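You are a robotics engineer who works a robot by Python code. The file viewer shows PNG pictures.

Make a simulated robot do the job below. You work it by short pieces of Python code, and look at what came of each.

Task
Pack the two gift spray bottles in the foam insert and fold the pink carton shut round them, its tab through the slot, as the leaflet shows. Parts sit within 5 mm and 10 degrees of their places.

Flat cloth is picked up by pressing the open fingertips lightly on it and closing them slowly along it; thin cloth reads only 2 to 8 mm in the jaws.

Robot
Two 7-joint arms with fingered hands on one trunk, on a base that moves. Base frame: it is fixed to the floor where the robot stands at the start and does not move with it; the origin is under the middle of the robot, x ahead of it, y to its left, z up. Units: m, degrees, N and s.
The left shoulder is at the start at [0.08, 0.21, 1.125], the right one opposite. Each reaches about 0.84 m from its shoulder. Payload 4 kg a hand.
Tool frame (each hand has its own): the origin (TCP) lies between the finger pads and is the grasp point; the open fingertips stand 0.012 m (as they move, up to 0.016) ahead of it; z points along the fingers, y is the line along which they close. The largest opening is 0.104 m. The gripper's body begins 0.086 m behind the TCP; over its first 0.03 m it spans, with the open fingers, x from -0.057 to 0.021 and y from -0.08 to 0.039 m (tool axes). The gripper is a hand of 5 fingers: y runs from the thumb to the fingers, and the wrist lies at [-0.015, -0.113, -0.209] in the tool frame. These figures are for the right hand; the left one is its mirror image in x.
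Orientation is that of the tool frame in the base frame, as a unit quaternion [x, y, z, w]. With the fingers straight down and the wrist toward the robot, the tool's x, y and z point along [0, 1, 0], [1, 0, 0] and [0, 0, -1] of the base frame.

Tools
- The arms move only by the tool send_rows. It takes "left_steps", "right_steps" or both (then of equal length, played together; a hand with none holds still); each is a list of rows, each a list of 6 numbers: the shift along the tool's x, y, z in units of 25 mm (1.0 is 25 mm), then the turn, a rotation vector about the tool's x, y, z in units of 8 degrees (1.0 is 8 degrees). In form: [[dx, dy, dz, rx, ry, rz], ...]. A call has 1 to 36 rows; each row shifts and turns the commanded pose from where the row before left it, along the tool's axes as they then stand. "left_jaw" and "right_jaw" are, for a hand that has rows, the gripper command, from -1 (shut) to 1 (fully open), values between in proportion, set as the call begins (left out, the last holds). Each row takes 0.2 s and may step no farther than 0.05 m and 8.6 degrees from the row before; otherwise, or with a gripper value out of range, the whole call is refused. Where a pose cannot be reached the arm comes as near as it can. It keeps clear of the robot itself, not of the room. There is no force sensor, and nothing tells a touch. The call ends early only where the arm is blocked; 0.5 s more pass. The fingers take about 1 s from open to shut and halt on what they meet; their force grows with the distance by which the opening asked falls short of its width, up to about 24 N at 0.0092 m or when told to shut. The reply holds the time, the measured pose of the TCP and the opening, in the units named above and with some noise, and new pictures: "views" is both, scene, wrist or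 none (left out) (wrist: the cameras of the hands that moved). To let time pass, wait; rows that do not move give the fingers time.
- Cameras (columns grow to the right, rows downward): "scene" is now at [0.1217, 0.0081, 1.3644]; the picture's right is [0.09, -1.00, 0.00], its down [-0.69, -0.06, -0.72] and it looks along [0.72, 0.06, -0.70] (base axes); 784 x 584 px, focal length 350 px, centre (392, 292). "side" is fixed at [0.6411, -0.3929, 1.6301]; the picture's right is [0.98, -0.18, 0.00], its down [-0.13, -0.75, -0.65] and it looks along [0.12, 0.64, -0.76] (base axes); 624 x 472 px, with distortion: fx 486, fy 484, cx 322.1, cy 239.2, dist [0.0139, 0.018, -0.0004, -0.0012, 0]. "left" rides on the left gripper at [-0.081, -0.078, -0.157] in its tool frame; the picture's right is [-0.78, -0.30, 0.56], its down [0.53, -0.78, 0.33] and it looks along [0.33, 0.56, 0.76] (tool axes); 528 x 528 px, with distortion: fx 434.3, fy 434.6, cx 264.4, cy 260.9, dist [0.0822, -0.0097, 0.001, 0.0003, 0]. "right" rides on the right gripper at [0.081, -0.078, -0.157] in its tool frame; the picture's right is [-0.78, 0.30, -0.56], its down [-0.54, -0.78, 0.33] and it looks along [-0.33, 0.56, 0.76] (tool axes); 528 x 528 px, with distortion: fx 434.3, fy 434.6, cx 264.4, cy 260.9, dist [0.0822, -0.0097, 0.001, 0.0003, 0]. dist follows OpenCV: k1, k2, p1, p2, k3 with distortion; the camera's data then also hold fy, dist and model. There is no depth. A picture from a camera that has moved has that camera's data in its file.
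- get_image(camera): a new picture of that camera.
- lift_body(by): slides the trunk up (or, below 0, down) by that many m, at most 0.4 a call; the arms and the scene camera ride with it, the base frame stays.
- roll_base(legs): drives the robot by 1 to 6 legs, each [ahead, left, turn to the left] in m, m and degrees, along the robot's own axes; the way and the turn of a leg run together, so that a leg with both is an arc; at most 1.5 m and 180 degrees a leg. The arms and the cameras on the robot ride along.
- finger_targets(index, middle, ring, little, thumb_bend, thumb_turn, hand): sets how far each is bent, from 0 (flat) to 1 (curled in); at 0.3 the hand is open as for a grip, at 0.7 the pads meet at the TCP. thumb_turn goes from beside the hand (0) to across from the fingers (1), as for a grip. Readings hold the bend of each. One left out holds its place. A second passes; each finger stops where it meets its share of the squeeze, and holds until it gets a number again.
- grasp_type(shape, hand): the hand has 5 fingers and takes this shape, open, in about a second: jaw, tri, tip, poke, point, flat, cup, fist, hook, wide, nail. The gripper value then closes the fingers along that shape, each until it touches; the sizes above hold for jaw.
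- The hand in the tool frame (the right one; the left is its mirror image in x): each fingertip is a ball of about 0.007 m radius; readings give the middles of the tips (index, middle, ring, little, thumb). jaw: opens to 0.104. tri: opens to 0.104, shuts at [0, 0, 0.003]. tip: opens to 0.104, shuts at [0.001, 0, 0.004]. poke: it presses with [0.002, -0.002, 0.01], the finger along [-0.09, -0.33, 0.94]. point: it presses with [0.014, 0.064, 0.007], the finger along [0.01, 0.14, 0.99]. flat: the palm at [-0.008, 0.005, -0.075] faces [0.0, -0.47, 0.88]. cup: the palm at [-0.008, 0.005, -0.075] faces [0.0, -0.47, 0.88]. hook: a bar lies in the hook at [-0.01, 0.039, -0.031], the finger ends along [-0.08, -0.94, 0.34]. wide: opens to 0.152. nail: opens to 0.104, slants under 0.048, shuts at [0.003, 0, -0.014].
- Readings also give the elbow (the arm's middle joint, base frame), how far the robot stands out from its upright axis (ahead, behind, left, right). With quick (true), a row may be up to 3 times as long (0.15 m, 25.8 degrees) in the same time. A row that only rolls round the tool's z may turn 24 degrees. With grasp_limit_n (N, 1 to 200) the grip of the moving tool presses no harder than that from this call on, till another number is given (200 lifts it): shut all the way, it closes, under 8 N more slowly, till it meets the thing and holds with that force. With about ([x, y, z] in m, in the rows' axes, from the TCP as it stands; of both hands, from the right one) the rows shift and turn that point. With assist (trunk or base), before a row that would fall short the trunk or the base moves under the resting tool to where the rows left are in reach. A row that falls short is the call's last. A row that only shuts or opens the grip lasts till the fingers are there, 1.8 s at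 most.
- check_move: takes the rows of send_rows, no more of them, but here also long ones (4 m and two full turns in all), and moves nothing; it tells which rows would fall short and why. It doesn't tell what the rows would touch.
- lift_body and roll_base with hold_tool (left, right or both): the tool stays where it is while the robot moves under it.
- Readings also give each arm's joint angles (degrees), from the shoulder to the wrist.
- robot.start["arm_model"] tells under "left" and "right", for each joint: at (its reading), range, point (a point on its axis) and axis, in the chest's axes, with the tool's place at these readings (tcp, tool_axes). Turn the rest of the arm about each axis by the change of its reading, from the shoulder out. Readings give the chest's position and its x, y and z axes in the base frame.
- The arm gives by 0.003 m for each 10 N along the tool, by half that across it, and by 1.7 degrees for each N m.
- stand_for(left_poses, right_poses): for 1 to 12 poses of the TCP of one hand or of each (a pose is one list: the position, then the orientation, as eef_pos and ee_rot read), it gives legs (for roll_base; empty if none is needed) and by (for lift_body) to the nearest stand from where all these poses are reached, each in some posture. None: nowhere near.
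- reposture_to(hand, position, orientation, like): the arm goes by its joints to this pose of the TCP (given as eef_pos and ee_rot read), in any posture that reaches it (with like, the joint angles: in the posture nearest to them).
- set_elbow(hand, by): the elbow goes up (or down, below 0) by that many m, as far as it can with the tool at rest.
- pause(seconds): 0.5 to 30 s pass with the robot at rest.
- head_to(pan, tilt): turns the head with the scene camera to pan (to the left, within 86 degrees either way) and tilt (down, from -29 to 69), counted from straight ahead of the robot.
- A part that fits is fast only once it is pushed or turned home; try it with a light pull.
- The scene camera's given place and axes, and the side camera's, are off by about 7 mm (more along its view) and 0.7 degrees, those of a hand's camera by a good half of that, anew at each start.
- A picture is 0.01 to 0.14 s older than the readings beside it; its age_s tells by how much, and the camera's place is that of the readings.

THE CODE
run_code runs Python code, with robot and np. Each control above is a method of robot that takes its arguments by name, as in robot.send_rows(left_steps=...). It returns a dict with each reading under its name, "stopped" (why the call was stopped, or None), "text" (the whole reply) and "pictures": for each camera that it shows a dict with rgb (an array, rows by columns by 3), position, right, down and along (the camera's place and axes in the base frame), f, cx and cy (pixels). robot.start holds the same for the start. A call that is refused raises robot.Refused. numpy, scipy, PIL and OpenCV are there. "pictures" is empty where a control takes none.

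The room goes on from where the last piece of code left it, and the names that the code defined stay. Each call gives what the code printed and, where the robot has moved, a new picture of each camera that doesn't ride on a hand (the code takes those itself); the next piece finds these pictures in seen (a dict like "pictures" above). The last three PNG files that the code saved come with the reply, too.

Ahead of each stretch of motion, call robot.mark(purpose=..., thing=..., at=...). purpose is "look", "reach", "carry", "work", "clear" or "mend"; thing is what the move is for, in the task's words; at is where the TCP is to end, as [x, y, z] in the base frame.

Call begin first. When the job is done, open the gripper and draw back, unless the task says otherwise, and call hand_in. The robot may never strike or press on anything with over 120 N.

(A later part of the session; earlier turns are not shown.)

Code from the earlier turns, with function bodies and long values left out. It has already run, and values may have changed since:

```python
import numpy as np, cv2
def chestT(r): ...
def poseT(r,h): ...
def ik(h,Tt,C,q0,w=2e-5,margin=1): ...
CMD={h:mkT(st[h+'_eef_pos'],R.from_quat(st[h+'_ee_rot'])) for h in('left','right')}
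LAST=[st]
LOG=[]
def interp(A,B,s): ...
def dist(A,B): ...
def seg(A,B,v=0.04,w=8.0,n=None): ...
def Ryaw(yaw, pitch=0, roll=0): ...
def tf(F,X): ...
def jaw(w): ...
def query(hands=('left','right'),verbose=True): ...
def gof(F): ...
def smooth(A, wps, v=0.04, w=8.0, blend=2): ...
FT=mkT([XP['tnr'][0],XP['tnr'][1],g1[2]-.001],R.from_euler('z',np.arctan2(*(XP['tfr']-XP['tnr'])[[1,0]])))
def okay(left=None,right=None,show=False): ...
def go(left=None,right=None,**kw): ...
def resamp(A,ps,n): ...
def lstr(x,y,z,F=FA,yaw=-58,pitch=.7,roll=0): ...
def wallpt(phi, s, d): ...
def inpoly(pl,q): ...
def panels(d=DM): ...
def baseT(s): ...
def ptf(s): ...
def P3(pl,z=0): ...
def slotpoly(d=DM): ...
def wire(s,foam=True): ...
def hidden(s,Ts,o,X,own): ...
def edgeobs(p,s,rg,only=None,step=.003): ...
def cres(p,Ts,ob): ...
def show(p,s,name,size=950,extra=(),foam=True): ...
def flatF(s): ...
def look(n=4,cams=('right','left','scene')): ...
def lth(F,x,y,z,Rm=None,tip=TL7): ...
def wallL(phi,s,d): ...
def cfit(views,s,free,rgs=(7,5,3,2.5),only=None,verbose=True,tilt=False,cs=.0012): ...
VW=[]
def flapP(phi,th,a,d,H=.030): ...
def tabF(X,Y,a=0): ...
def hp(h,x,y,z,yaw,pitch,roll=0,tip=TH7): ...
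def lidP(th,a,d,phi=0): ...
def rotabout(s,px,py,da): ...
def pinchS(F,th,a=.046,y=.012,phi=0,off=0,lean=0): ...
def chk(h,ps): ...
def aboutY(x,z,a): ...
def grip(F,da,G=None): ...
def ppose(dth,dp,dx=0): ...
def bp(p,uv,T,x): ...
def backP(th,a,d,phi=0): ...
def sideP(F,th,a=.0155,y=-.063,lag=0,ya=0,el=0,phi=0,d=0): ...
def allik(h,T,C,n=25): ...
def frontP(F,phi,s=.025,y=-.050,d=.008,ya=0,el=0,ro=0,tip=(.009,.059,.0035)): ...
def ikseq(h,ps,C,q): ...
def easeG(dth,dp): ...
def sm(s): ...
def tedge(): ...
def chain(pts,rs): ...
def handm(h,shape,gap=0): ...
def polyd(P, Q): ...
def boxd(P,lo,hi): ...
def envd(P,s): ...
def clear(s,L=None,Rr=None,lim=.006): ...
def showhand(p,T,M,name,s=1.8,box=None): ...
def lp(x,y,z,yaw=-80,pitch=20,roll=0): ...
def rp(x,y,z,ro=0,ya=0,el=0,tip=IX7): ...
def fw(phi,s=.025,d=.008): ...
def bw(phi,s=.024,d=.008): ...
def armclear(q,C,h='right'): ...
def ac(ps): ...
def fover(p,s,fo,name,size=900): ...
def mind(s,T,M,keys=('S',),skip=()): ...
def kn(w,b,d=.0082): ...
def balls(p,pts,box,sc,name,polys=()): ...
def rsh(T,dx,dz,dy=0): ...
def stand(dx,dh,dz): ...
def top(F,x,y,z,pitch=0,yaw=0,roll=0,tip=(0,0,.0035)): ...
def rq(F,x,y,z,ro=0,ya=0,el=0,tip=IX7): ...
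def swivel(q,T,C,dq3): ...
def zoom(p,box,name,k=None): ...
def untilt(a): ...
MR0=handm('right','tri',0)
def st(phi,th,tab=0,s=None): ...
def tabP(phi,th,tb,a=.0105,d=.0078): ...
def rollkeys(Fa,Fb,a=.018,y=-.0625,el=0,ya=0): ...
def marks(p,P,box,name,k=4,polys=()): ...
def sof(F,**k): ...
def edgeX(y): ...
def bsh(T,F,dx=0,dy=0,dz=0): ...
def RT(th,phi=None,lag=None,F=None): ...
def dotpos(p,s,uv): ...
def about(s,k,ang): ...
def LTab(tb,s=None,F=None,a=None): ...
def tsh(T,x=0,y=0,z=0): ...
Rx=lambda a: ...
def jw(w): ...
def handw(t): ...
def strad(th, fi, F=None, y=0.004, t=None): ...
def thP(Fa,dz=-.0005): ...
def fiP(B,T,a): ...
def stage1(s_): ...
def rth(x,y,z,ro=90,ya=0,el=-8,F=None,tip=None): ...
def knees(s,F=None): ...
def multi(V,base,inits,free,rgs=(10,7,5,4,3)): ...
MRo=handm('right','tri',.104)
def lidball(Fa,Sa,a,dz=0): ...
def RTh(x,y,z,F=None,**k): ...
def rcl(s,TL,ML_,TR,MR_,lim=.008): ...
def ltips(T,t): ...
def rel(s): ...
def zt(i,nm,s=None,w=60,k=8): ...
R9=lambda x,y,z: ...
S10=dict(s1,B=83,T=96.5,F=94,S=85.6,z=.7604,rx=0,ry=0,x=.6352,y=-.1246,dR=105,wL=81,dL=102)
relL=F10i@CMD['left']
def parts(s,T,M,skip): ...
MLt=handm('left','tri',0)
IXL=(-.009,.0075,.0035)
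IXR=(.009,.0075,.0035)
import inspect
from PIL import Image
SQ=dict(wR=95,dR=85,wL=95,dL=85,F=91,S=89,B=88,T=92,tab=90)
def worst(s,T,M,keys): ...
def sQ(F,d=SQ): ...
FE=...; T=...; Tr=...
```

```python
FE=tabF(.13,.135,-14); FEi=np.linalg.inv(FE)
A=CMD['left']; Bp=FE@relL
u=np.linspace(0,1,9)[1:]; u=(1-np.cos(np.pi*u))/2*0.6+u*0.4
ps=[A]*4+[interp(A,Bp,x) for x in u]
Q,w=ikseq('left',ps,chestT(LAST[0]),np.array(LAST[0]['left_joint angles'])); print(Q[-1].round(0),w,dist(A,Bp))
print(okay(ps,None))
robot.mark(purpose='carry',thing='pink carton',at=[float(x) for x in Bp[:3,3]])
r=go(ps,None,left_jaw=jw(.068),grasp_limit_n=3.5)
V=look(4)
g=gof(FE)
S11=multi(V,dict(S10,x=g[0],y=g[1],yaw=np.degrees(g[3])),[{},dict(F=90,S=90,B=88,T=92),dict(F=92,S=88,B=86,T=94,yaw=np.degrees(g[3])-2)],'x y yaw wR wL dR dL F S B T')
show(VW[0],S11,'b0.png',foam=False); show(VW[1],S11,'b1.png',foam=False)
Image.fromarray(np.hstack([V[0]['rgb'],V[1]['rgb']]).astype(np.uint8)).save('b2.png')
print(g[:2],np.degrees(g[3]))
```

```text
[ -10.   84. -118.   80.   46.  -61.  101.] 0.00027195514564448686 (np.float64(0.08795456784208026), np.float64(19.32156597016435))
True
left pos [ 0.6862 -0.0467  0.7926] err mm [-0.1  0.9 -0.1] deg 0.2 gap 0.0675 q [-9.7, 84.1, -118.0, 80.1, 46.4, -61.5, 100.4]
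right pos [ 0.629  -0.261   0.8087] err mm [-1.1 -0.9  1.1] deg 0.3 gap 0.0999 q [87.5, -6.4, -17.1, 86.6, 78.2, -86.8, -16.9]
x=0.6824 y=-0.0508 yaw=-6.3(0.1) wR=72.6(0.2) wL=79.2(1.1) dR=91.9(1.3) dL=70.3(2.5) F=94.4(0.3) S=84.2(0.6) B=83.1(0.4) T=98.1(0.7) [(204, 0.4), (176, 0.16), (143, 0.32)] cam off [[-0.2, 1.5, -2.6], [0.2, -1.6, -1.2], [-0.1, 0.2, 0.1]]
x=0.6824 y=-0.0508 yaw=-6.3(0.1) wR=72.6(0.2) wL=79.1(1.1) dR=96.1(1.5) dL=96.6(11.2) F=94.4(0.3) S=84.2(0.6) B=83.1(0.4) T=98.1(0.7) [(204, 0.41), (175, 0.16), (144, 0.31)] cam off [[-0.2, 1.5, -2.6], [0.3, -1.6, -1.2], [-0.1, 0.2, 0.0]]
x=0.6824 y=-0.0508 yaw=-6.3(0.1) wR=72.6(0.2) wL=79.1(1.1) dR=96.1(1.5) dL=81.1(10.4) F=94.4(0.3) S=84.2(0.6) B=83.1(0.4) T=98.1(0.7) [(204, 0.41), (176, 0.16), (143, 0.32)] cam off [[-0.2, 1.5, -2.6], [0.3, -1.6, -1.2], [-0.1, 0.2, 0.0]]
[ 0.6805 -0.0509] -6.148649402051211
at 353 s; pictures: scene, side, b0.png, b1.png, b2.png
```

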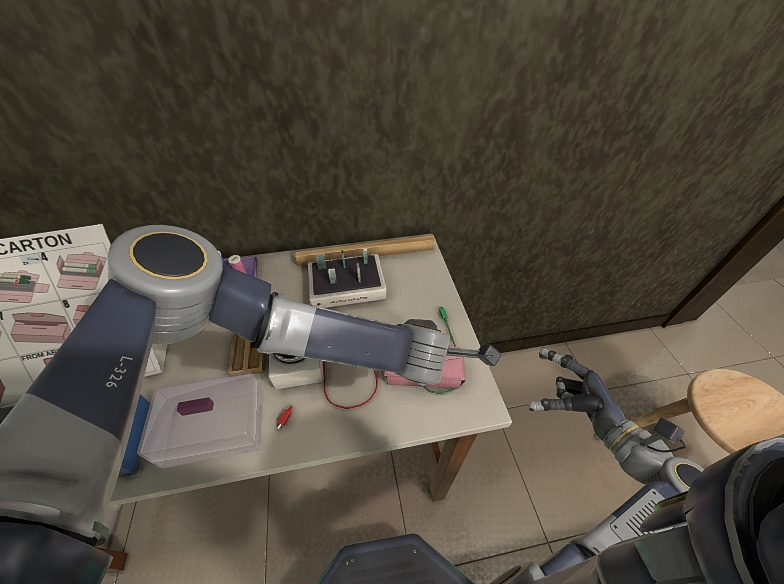

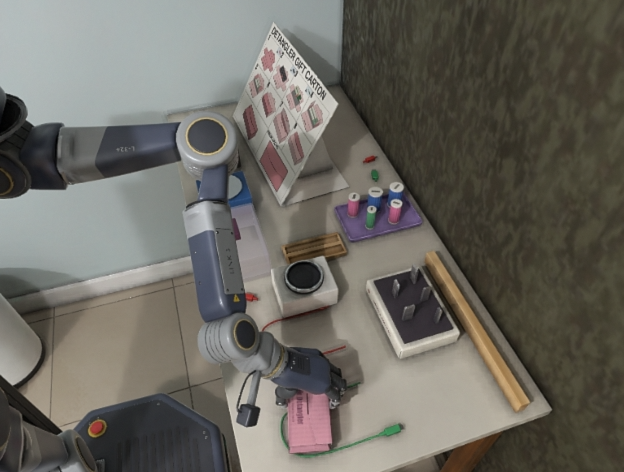

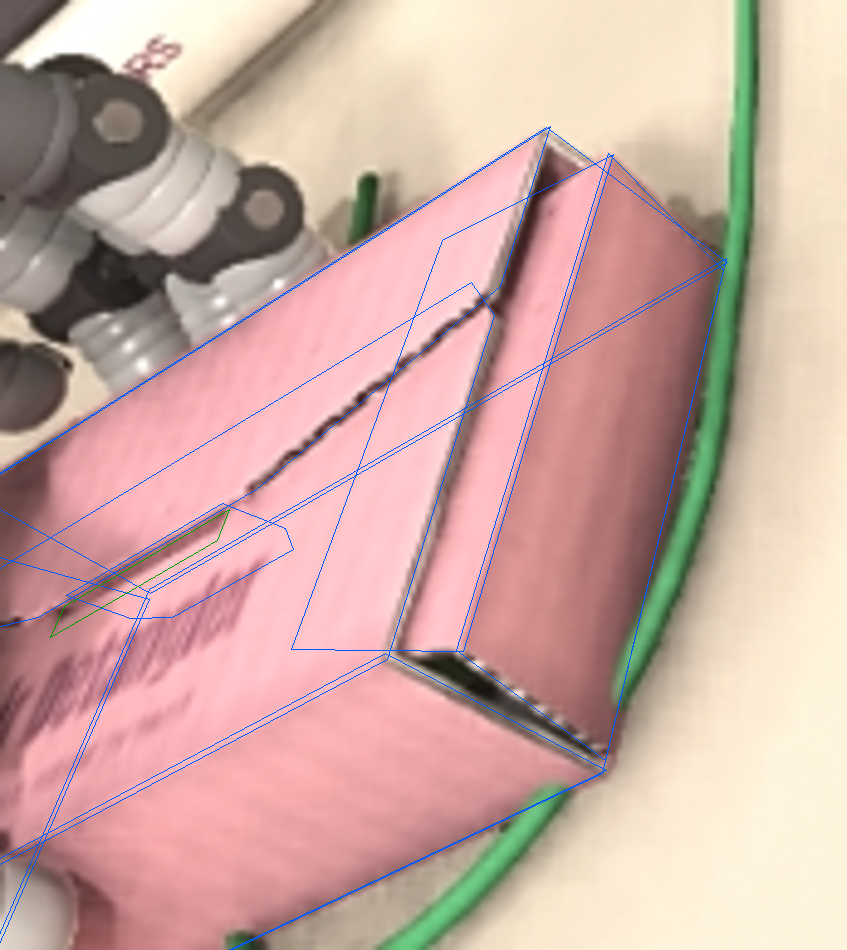

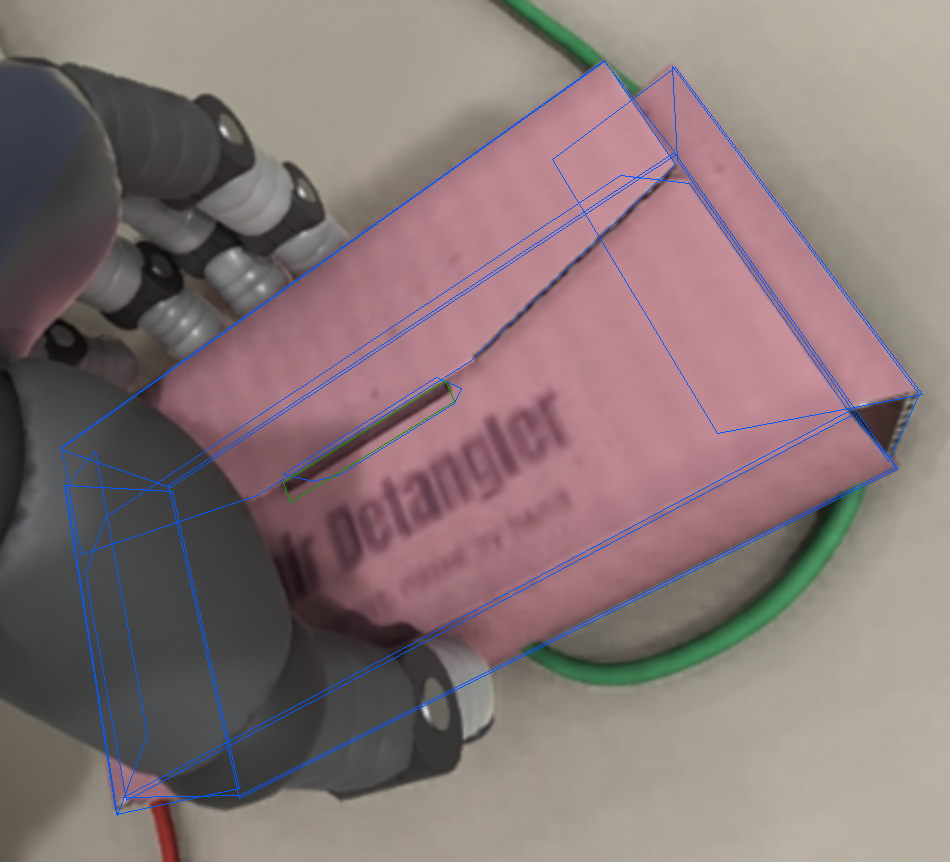

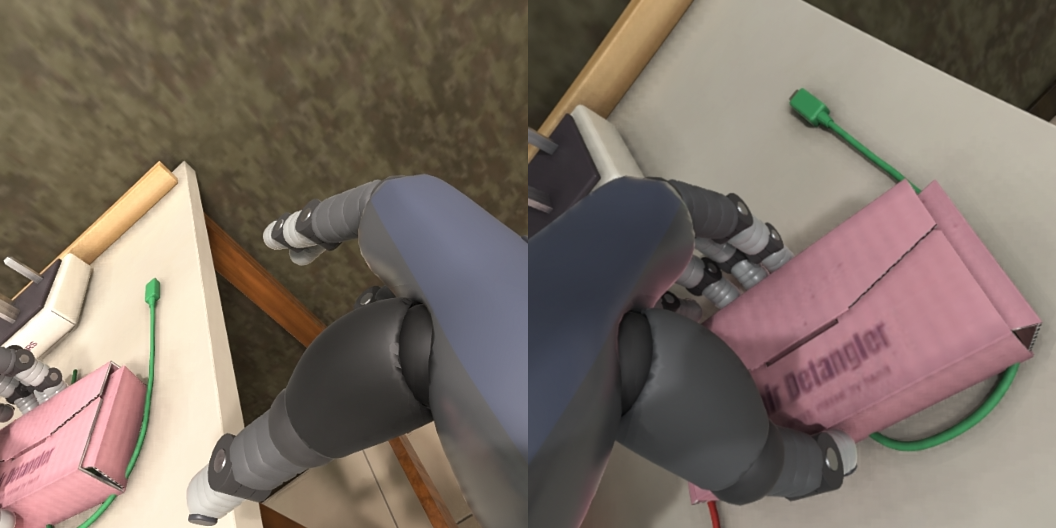

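```python
S11=dict(S11,dR=100,dL=98); F11=flatF(S11); F11i=np.linalg.inv(F11)
PL=lambda y,z=.0208,x=0.001,F=None: top(F11 if F is None else F,x,y,z,-8,10,-25,tip=IXL)
PR=lambda y,z=.0228,x=0.001,F=None: rq(F11 if F is None else F,x,-y,z,90,5,46,tip=IXR)
A=CMD['left']
up=bsh(A,F11,dy=.004,dz=.028)
Lab=PL(.088,.068)
pl1=[A]*2+smooth(A,[(up,.016),(Lab,.028,6)],blend=1)
Mw=handw(55)
print(len(pl1),[clear(S11,T,Mw) if False else parts(S11,T,Mw,'') for T in pl1[2:]])
Rmid=PR(.125,.045)
pr1=resamp(CMD['right'],seg(CMD['right'],Rmid,n=4),len(pl1)-2); pr1=[CMD['right']]*2+pr1
print(dist(CMD['right'],Rmid))
print([parts(S11,T,MRo,'') for T in pr1[2:]]); print([parts(S11,T,MR0,'') for T in pr1[2:]])
def mut(TL,ML,TR,MR):
    a=np.concatenate([np.c_[tf(TL,v[:,:3]),v[:,3]] for v in ML.values()]); b=np.concatenate([np.c_[tf(TR,v[:,:3]),v[:,3]] for v in MR.values()])
    return round(float((np.linalg.norm(a[:,None,:3]-b[None,:,:3],axis=2)-a[:,None,3]-b[None,:,3]).min())*1000)
print([mut(a,Mw,b,MRo) for a,b in zip(pl1,pr1)])
pl2=smooth(Lab,[(PL(.093,.040),.012),(PL(.091),.008)],blend=1); pr2=resamp(Rmid,smooth(Rmid,[(PR(.100,.027),.012),(PR(.093),.005)],blend=1),len(pl2))
print([parts(S11,T,MLt,'') for T in pl2]); print([parts(S11,T,MR0,'') for T in pr2])
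print([mut(a,MLt,b,MR0) for a,b in zip(pl2,pr2)],mut(PL(.076),MLt,PR(.076),MR0))
print(ac(pr1+pr2+[PR(.076)]))
Q,w=ikseq('left',pl1+pl2+[PL(.076)],chestT(LAST[0]),np.array(LAST[0]['left_joint angles'])); print(Q[::2].round(0),w)
print(okay(pl1+pl2+[PL(.076)],pr1+pr2+[PR(.076)]))
print(parts(sQ(F11),PL(.0764),MLt,'index'),parts(sQ(F11),PR(.0764),MR0,'index'),worst(S11,Lab,handm('left','jaw',.104),('white','clear','S','T')))
```

```text
9 [(np.float64(13.3), 'index-B'), (np.float64(19.0), 'mid-T'), (np.float64(20.2), 'mid-B'), (np.float64(18.4), 'mid-B'), (np.float64(16.6), 'mid-B'), (np.float64(21.8), 'index-T'), (np.float64(29.0), 'index-T')]
(np.float64(0.08372258974186524), np.float64(37.296520217911294))
[(np.float64(42.3), 'thumb-table'), (np.float64(38.3), 'thumb-table'), (np.float64(35.8), 'thumb-table'), (np.float64(34.6), 'thumb-table'), (np.float64(33.8), 'thumb-table'), (np.float64(33.2), 'thumb-table'), (np.float64(29.7), 'mid-table')]
[(np.float64(59.7), 'thumb-table'), (np.float64(51.9), 'thumb-table'), (np.float64(45.0), 'thumb-table'), (np.float64(38.3), 'mid-table'), (np.float64(32.1), 'mid-table'), (np.float64(27.8), 'mid-table'), (np.float64(25.9), 'mid-table')]
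[155, 155, 165, 168, 173, 180, 187, 195, 203]
[(np.float64(24.0), 'index-S'), (np.float64(17.2), 'index-wL'), (np.float64(11.7), 'index-dL'), (np.float64(8.3), 'index-wL'), (np.float64(7.1), 'index-dL'), (np.float64(6.8), 'mid-table')]
[(np.float64(20.9), 'mid-table'), (np.float64(15.9), 'mid-table'), (np.float64(11.4), 'mid-table'), (np.float64(7.9), 'mid-table'), (np.float64(5.5), 'mid-table'), (np.float64(3.7), 'mid-table')]
[194, 189, 183, 178, 173, 170] 138
(np.float64(0.159), array([ 71., -12., -34., 104.,  44., -71., -12.]), array([ 0.274, -0.103,  0.877]))
[[ -10.   84. -118.   80.   46.  -61.  100.]
 [  -9.   86. -117.   81.   48.  -62.  100.]
 [  -1.   87. -116.   87.   47.  -59.  101.]
 [  12.   86. -115.   94.   44.  -50.  104.]
 [  25.   84. -116.   98.   44.  -40.  104.]
 [  25.   81. -117.   96.   41.  -39.  105.]
 [  25.   79. -118.   94.   39.  -38.  105.]
 [  25.   77. -119.   93.   37.  -37.  105.]] 0.0008362978510833377
True
(np.float64(1.5), 'index-S') (np.float64(2.7), 'index-S') (np.float64(30.2), 'index-T')
at 353 s; pictures: scene, side
```

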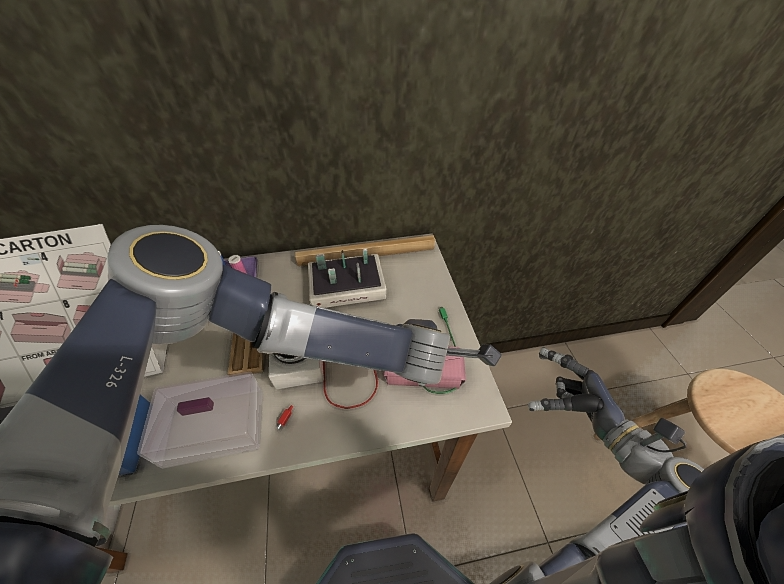

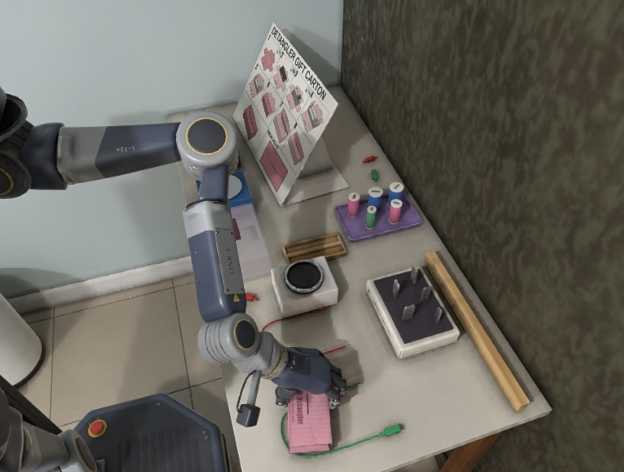

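```python
robot.mark(purpose='reach',thing='end walls of the pink carton',at=[float(x) for x in PL(.091)[:3,3]])
r=go(pl1,pr1,left_jaw=jw(.098),right_jaw=-1,grasp_limit_n=200)
assert not r.get('stopped')
r=robot.grasp_type(shape='tri',hand='left')
r=go(pl2,pr2,left_jaw=-1,right_jaw=-1)
V=look(4)
S12=multi(V,S11,[{},dict(F=92,S=88,B=86,T=94)],'x y yaw wR wL dR dL F S B T')
show(VW[0],S12,'b0.png',foam=False); show(VW[1],S12,'b1.png',foam=False)
Image.fromarray(np.hstack([V[0]['rgb'],V[1]['rgb']]).astype(np.uint8)).save('b2.png')
F12=flatF(S12); F12i=np.linalg.inv(F12)
for h in('left','right'): print(h,(tf(F12i@poseT(r,h),np.array(r[h+'_fingertips']))*1000).round(1).tolist(), r[h+'_fingertips'])
```

```text
left pos [0.686  0.046  0.8291] err mm [ 0.5 -0.2  0.4] deg 0.2 gap 0.0963 q [24.7, 84.7, -116.0, 98.9, 43.3, -40.3, 105.7]
right pos [ 0.6624 -0.1821  0.803 ] err mm [1.9 0.3 1.3] deg 0.3 gap 0.021 q [73.6, -5.2, -30.3, 104.9, 48.8, -79.9, -12.0]
left pos [0.6857 0.0499 0.7815] err mm [-0.1  0.7  0. ] deg 0.0 gap 0.0345 q [24.3, 77.6, -118.8, 93.8, 36.2, -37.8, 106.7]
right pos [ 0.6646 -0.15    0.7797] err mm [0.6 0.6 0.2] deg 0.2 gap 0.0207 q [71.2, -9.8, -31.7, 103.8, 46.0, -74.3, -13.4]
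x=0.6823 y=-0.0504 yaw=-6.7(0.1) wR=73.7(0.3) wL=78.2(0.3) dR=84.4(4.4) dL=96.1(8.4) F=92.3(0.5) S=83.7(0.9) B=81.8(0.5) T=97.9(0.9) [(199, 0.23), (148, 0.15), (269, 0.27)] cam off [[0.1, 0.8, -0.8], [0.5, -1.2, -0.6], [-0.6, 0.5, -0.6]]
x=0.6823 y=-0.0504 yaw=-6.7(0.1) wR=73.7(0.3) wL=78.2(0.3) dR=84.5(4.4) dL=96.0(8.5) F=92.3(0.5) S=83.8(0.9) B=81.8(0.5) T=97.9(0.9) [(199, 0.23), (148, 0.15), (268, 0.27)] cam off [[0.1, 0.8, -0.8], [0.5, -1.2, -0.6], [-0.6, 0.4, -0.6]]
left [[14.9, 93.4, 18.1], [13.1, 108.8, 10.5], [-16.5, 145.4, 59.7], [-19.3, 158.9, 62.7], [-34.0, 95.2, 21.8]] [[-0.0084, 0.0224, 0.0042], [0.0088, 0.0234, 0.0044], [0.0255, -0.0075, -0.054], [0.0367, -0.009, -0.0624], [-0.0004, -0.026, 0.0031]]
right [[29.7, -92.2, 19.8], [-16.3, -109.2, 15.6], [-15.4, -164.0, 49.8], [-17.2, -175.7, 44.2], [13.7, -104.9, 27.3]] [[0.0088, 0.0348, 0.0077], [-0.0091, -0.0096, -0.0036], [-0.0246, -0.0043, -0.0661], [-0.037, -0.0051, -0.0703], [0.0039, 0.0199, -0.0074]]
at 365 s; pictures: scene, side, b0.png, b1.png, b2.png
```

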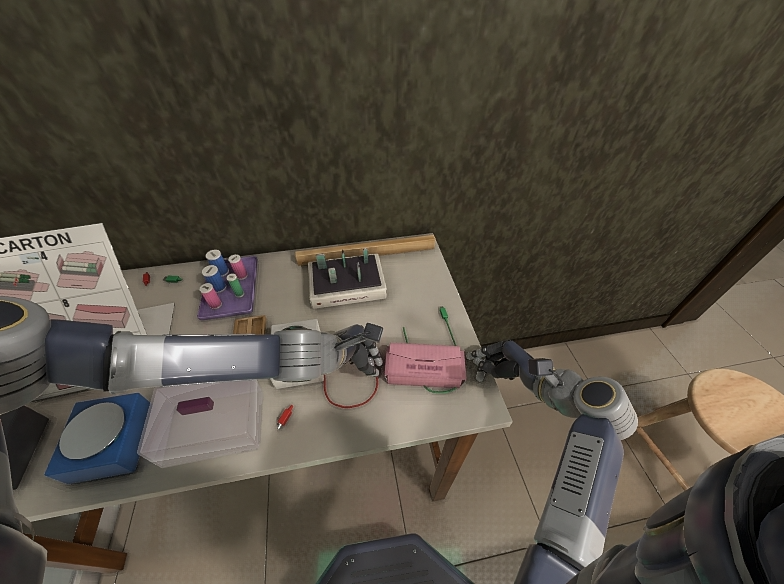

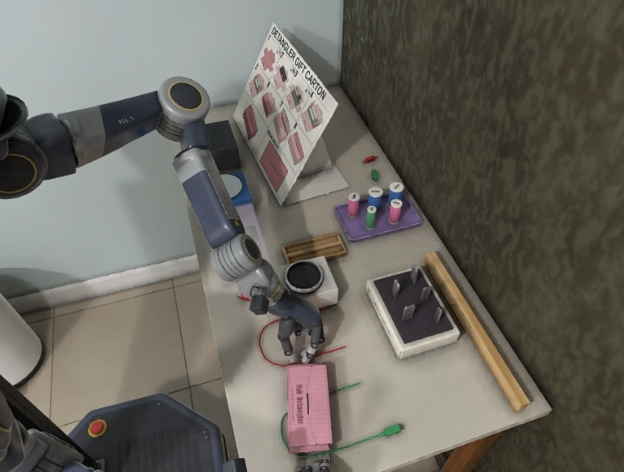

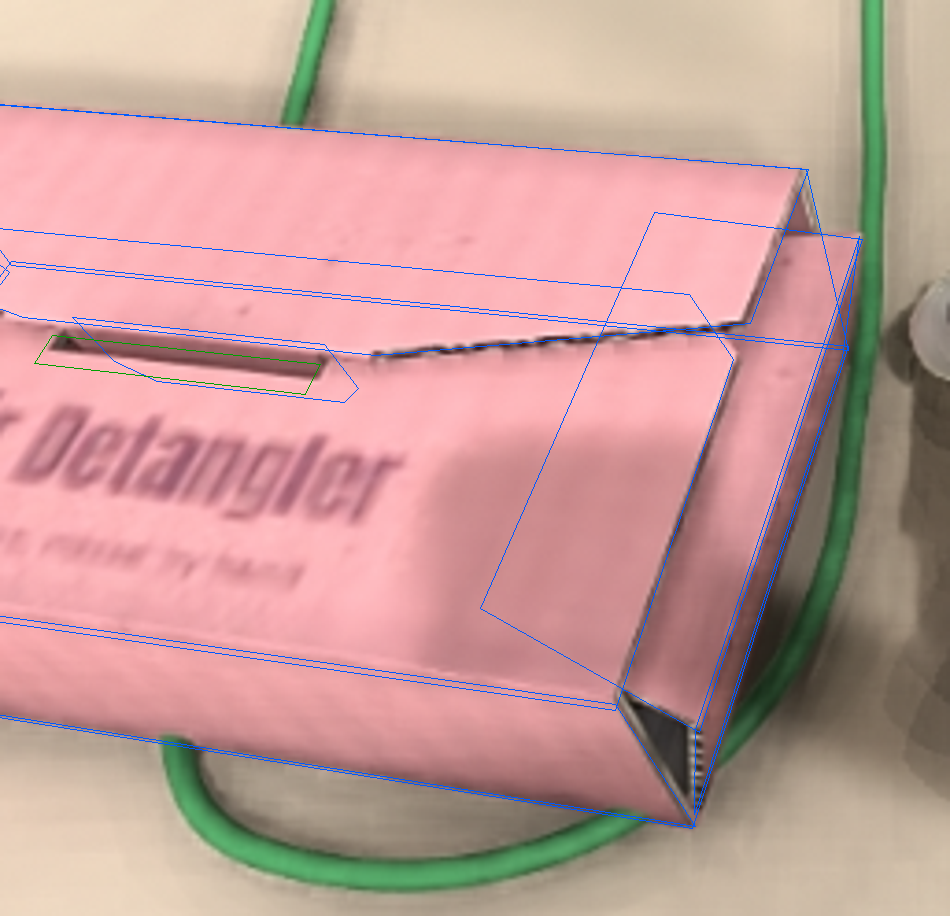

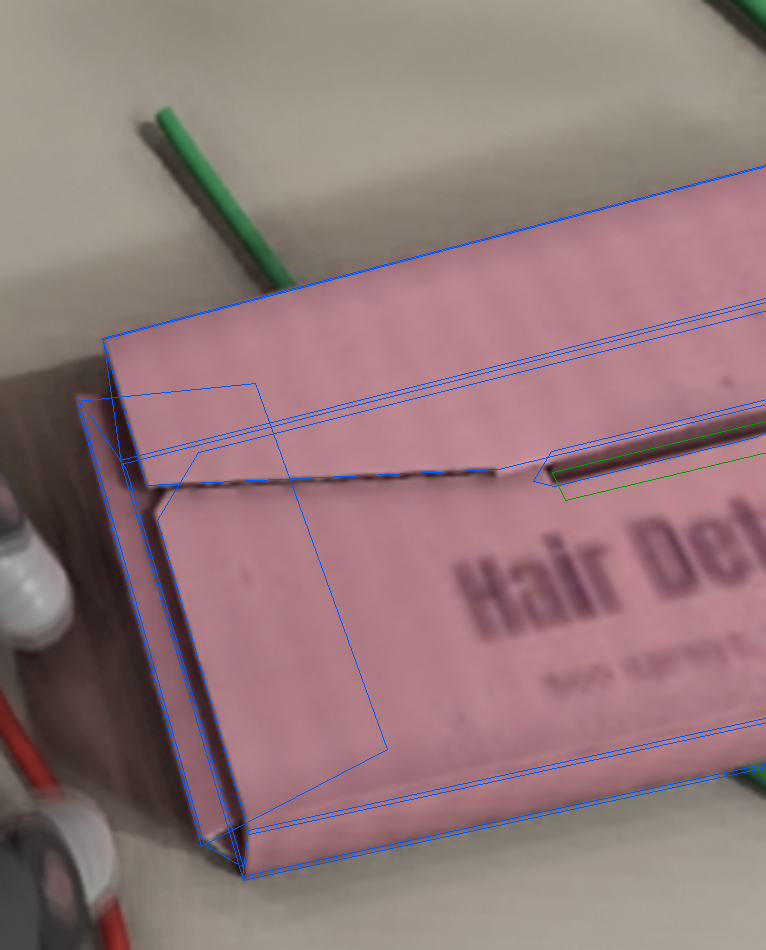

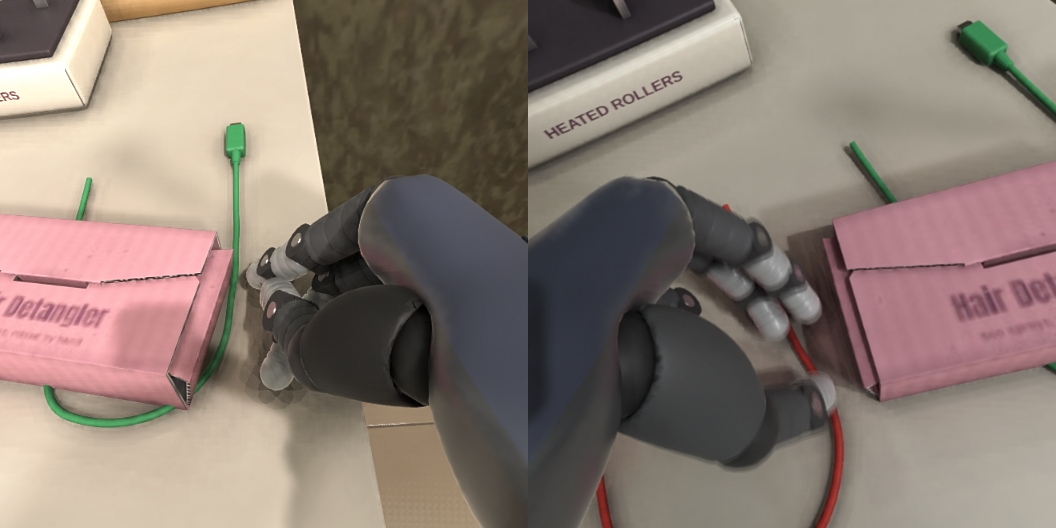

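```python
acc={'left':[],'right':[]}
for i in range(6):
    r=robot.get_image(camera='left')
    for h in acc:
        if h+'_fingertips' in r: acc[h].append(r[h+'_fingertips'])
print(r['text'])
for h in acc:
    if acc[h]: print(h,(np.mean(acc[h],0)*1000).round(1).tolist())
for x in LOG[-2:]: print(x['text'][:900]); print('--')
qq=query()
for h in qq: print(h,(qq[h][1]*1000).round(1).tolist(),(tf(F12i@qq[h][0],qq[h][1])*1000).round(1).tolist())
```

```text
taken
t: 360.2
left_eef_pos: [0.686, 0.046, 0.8291]
left_ee_rot: [0.678, 0.7, -0.196, 0.112]
left_finger_gap: 0.0963
left_shape: wide
left_bend: [0.32, 0.33, 0.32, 0.32, 0.33, 0.98]
left_fingertips: [[-0.0062, 0.0565, 0.0043], [0.0117, 0.056, 0.0038], [0.0283, 0.057, 0.0], [0.0429, 0.055, -0.018], [-0.0003, -0.0569, 0.0021]]
left_joint angles: [24.7, 84.7, -116.0, 98.9, 43.3, -40.3, 105.7]
left_elbow: [0.5256, 0.4188, 1.1485]
right_eef_pos: [0.6624, -0.1821, 0.803]
right_ee_rot: [0.717, 0.589, 0.29, -0.235]
right_finger_gap: 0.021
right_shape: tri
right_bend: [0.36, 0.72, 0.95, 0.96, 0.73, 1.0]
right_fingertips: [[0.0083, 0.0486, 0.006], [-0.0087, -0.0009, 0.0014], [-0.0252, -0.0073, -0.0549], [-0.0354, -0.0081, -0.062], [0.0025, -0.0001, 0.0019]]
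right_joint angles: [73.6, -5.2, -30.3, 104.9, 48.8, -79.9, -12.0]
right_elbow: [0.2917, -0.1316, 0.8696]
left joints allow a turn about the tool's 
--
t: 363.7
left_eef_pos: [0.6857, 0.0499, 0.7815]
left_ee_rot: [0.677, 0.7, -0.197, 0.111]
left_finger_gap: 0.0345
left_shape: tri
left_bend: [0.57, 0.58, 0.95, 0.96, 0.56, 1.0]
left_fingertips: [[-0.0084, 0.0224, 0.0042], [0.0088, 0.0234, 0.0044], [0.0255, -0.0075, -0.054], [0.0367, -0.009, -0.0624], [-0.0004, -0.026, 0.0031]]
left_joint angles: [24.3, 77.6, -118.8, 93.8, 36.2, -37.8, 106.7]
left_elbow: [0.5286, 0.412, 1.1119]
right_eef_pos: [0.6646, -0.15, 0.7797]
right_ee_rot: [0.718, 0.587, 0.289, -0.238]
right_finger_gap: 0.0207
right_shape: tri
right_bend: [0.44, 0.76, 1.0, 1.0, 0.78, 1.0]
right_fingertips: [[0.0088, 0.0348, 0.0077], [-0.0091, -0.0096, -0.0036], [-0.0246, -0.0043, -0.0661], [-0.037, -0.0051, -0.0703], [0.0039, 0.0199, -0.0074]]
right_joint angles: [71.2, -9.8, -31.7, 103.8, 46.0, -74.3, -13.4]
right_elbow: [0.2768, -0.1103, 0.8751]
left joints allow a turn about the 
--
left true cmd - my cmd mm [0.1 0.1 0.3] deg [ 0.01  0.07 -0.06] rms 0.25
right true cmd - my cmd mm [ 0.1  0.1 -0.1] deg [ 0.04 -0.02 -0.02] rms 0.25
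left [[-7.2, -1.0, 2.0], [10.1, -7.9, -2.8], [25.7, -4.0, -66.0], [37.1, -5.1, -70.2], [1.0, 8.0, -3.1]] [[-8.0, 92.0, 22.8], [-17.2, 108.7, 20.7], [-12.0, 150.6, 70.3], [-14.7, 162.5, 69.5], [-0.1, 102.7, 22.8]]
right [[8.0, 35.0, 8.1], [-10.1, -10.0, -2.9], [-25.2, -4.1, -65.9], [-36.9, -4.9, -69.9], [3.9, 20.1, -7.9]] [[29.4, -92.9, 18.7], [-17.1, -109.9, 14.0], [-15.6, -164.8, 48.9], [-17.4, -175.9, 43.6], [13.4, -105.8, 27.4]]
at 367 s; pictures: scene, side
```

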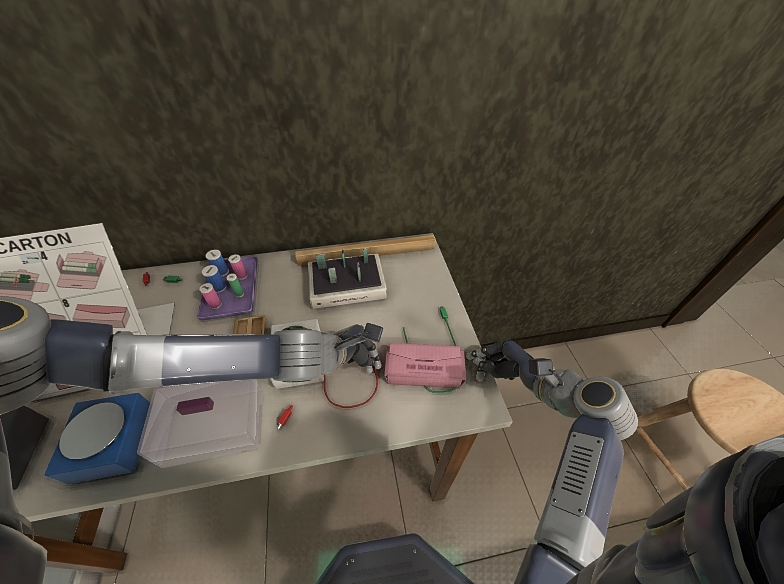

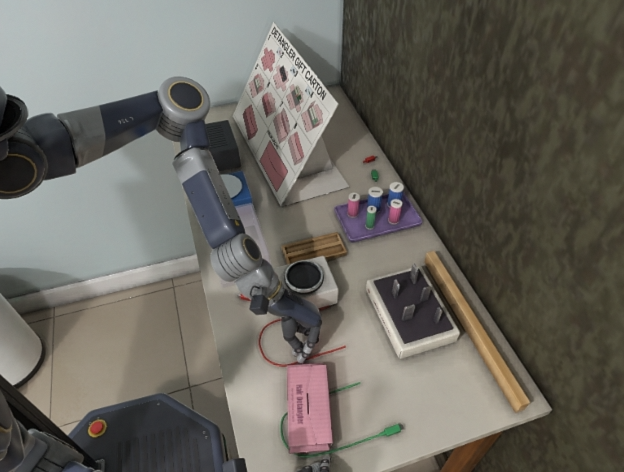

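```python
IXL2=(-0.009,0.011,0.004); IXR2=(0.009,0.011,0.004)
PL=lambda y,z=.0208,x=0.001: top(F12,x,y,z,-8,10,-25,tip=IXL2)
PR=lambda y,z=.0232,x=0.001: rq(F12,x,-y,z,90,5,46,tip=IXR2)
robot.mark(purpose='reach',thing='end walls of the pink carton',at=[float(x) for x in PL(.0865)[:3,3]])
r=go(seg(CMD['left'],PL(.0865),n=4),seg(CMD['right'],PR(.089),n=4),left_jaw=jaw(.008),right_jaw=jaw(.008))
qq=query()
for h in qq: print(h,(qq[h][1]*1000).round(1).tolist(),(tf(F12i@qq[h][0],qq[h][1])*1000).round(1).tolist())
V=look(3)
Image.fromarray(np.hstack([V[0]['rgb'],V[1]['rgb']]).astype(np.uint8)).save('b2.png')
```

```text
left pos [0.6808 0.0465 0.7825] err mm [-1.6  1.2  0.1] deg 0.3 gap 0.0026 q [24.1, 77.5, -118.7, 94.2, 36.1, -38.2, 106.7]
right pos [ 0.6602 -0.145   0.7802] err mm [-0.1  0.7 -0. ] deg 0.3 gap 0.0148 q [70.9, -11.2, -31.4, 104.8, 45.4, -74.2, -13.7]
left true cmd - my cmd mm [-0.   0.3  0.5] deg [ 0.04  0.04 -0.02] rms 0.24
right true cmd - my cmd mm [-0.2  0.1 -0.4] deg [ 0.03 -0.06  0.03] rms 0.27
left [[-8.0, 3.0, 2.1], [10.0, -4.1, -3.9], [25.0, -8.0, -54.9], [37.0, -8.0, -62.2], [-0.0, 7.8, -3.8]] [[-7.0, 87.6, 23.6], [-16.4, 105.5, 22.3], [-19.3, 140.6, 62.2], [-20.8, 154.5, 63.7], [-3.2, 97.8, 24.9]]
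right [[8.7, 19.1, 4.2], [-8.9, 11.2, 4.1], [-25.0, -7.0, -55.9], [-36.2, -8.1, -61.8], [0.1, -12.2, 3.1]] [[8.9, -89.7, 22.5], [-0.2, -101.7, 10.3], [-22.9, -153.1, 42.3], [-25.0, -165.2, 38.8], [-23.0, -93.9, 17.3]]
at 369 s; pictures: scene, side, b2.png
```

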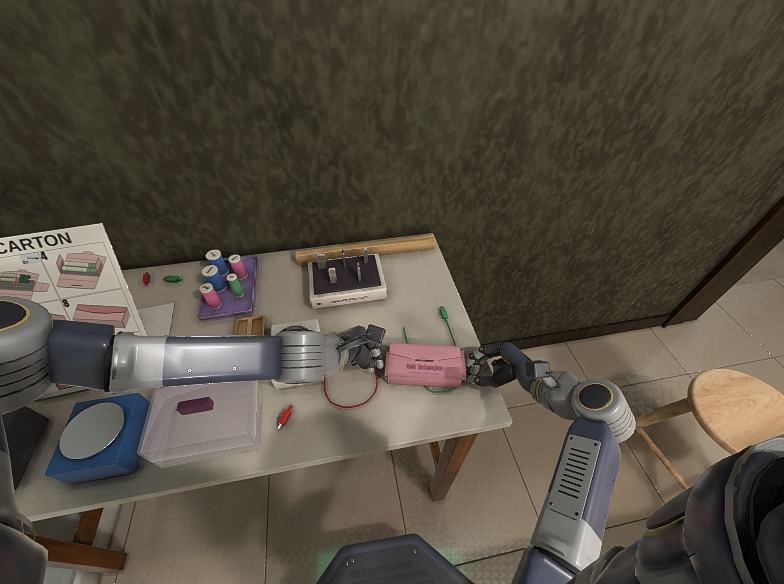

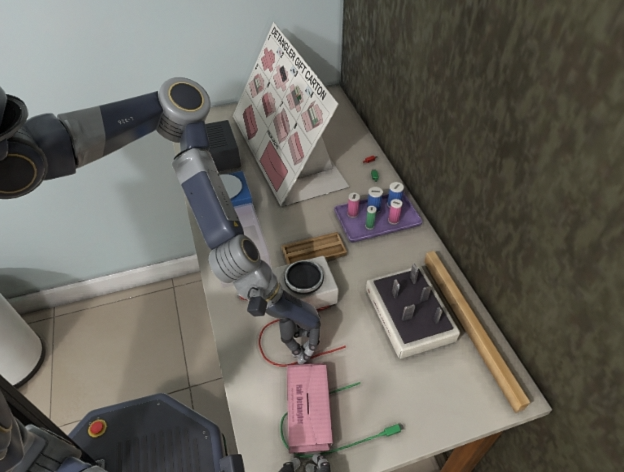

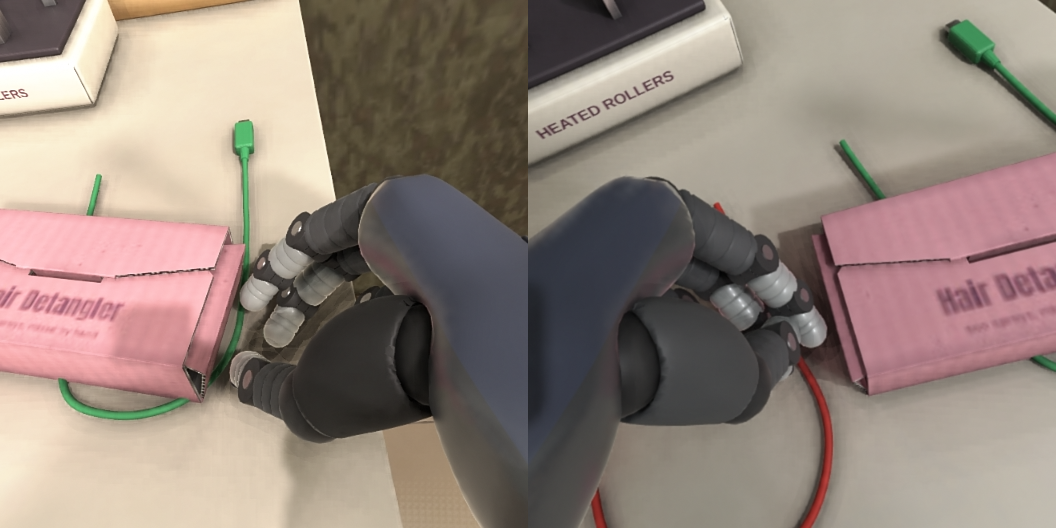

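```python
tipL=qq['left'][1][0].copy(); tipR=qq['right'][1][0].copy()
def PL(y,z=.0210,x=-.001): return top(F12,x,y,z,-8,10,-25,tip=tipL)
def PR(y,z=.0226,x=.005): return rq(F12,x,-y,z,90,5,46,tip=tipR)
robot.mark(purpose='work',thing='end walls of the pink carton',at=[float(x) for x in PL(.0775)[:3,3]])
pl=[PL(.0850,.0220,-.003),PL(.0830),PL(.0815),PL(.080),PL(.0787),PL(.0775)]
pr=[PR(.0872,x=.006),PR(.0850),PR(.083),PR(.081),PR(.0792),PR(.0775)]
r=go(pl,pr)
V=look(4)
S13=multi(V,dict(S12,wR=92,wL=92,dR=86,dL=86),[{},dict(F=91,S=88,B=86,T=94),dict(wR=86,wL=86)],'x y yaw wR wL F S B T')
show(VW[0],S13,'b0.png',foam=False); show(VW[1],S13,'b1.png',foam=False)
Image.fromarray(np.hstack([V[0]['rgb'],V[1]['rgb']]).astype(np.uint8)).resize((1584,792),Image.BICUBIC).save('b2.png')
qq=query()
for h in qq: print(h,(qq[h][1]*1000).round(1).tolist(),(tf(np.linalg.inv(flatF(S13))@qq[h][0],qq[h][1])*1000).round(1).tolist())
```

```text
left pos [0.688  0.0363 0.781 ] err mm [0.8 1.5 0.8] deg 0.2 gap 0.0026 q [21.9, 76.8, -117.8, 92.1, 36.8, -38.5, 106.3]
right pos [ 0.6584 -0.1335  0.7808] err mm [ 0.8 -0.5  0.9] deg 0.3 gap 0.0069 q [70.1, -13.6, -31.7, 106.2, 43.9, -72.8, -13.3]
x=0.6836 y=-0.0499 yaw=-6.7(0.1) wR=91.3(0.3) wL=89.8(0.2) F=94.1(0.7) S=87.8(0.8) B=83.7(0.4) T=98.5(0.8) [(211, 0.26), (196, 0.17), (283, 0.32)] cam off [[-0.5, -0.2, 0.9], [0.8, -0.1, -0.7], [-0.4, 0.2, 0.2]]
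x=0.6836 y=-0.0499 yaw=-6.7(0.1) wR=91.4(0.3) wL=89.9(0.2) F=83.3(0.4) S=98.0(0.6) B=83.7(0.4) T=98.8(0.8) [(207, 0.29), (191, 0.2), (279, 0.36)] cam off [[-0.5, -0.1, 0.9], [0.3, -0.0, 0.3], [0.1, 0.2, -0.2]]
x=0.6836 y=-0.0499 yaw=-6.7(0.1) wR=91.3(0.3) wL=89.8(0.2) F=94.1(0.7) S=87.8(0.8) B=83.7(0.4) T=98.5(0.8) [(211, 0.26), (194, 0.17), (283, 0.32)] cam off [[-0.5, -0.2, 0.9], [0.8, -0.1, -0.7], [-0.4, 0.2, 0.2]]
left true cmd - my cmd mm [0.  0.2 0.3] deg [ 0.04  0.07 -0.03] rms 0.27
right true cmd - my cmd mm [-0.2  0.2 -0.4] deg [ 0.03 -0.03 -0.01] rms 0.23
left [[-7.9, 3.1, 2.1], [10.0, -3.9, -4.0], [25.3, -7.9, -54.9], [36.9, -7.9, -61.9], [-0.0, 7.8, -3.9]] [[-2.1, 77.1, 21.2], [-11.5, 95.0, 20.0], [-14.5, 130.3, 59.7], [-15.9, 143.8, 61.1], [1.6, 87.4, 22.6]]
right [[9.1, 10.9, 4.3], [-9.1, 11.0, 3.8], [-24.8, -6.7, -55.0], [-37.1, -8.0, -60.9], [-0.0, -10.9, 3.0]] [[-4.7, -76.9, 22.4], [-5.8, -90.3, 10.0], [-27.9, -140.7, 41.4], [-30.4, -153.5, 37.2], [-27.1, -82.5, 17.0]]
at 370 s; pictures: scene, side, b0.png, b1.png, b2.png
```

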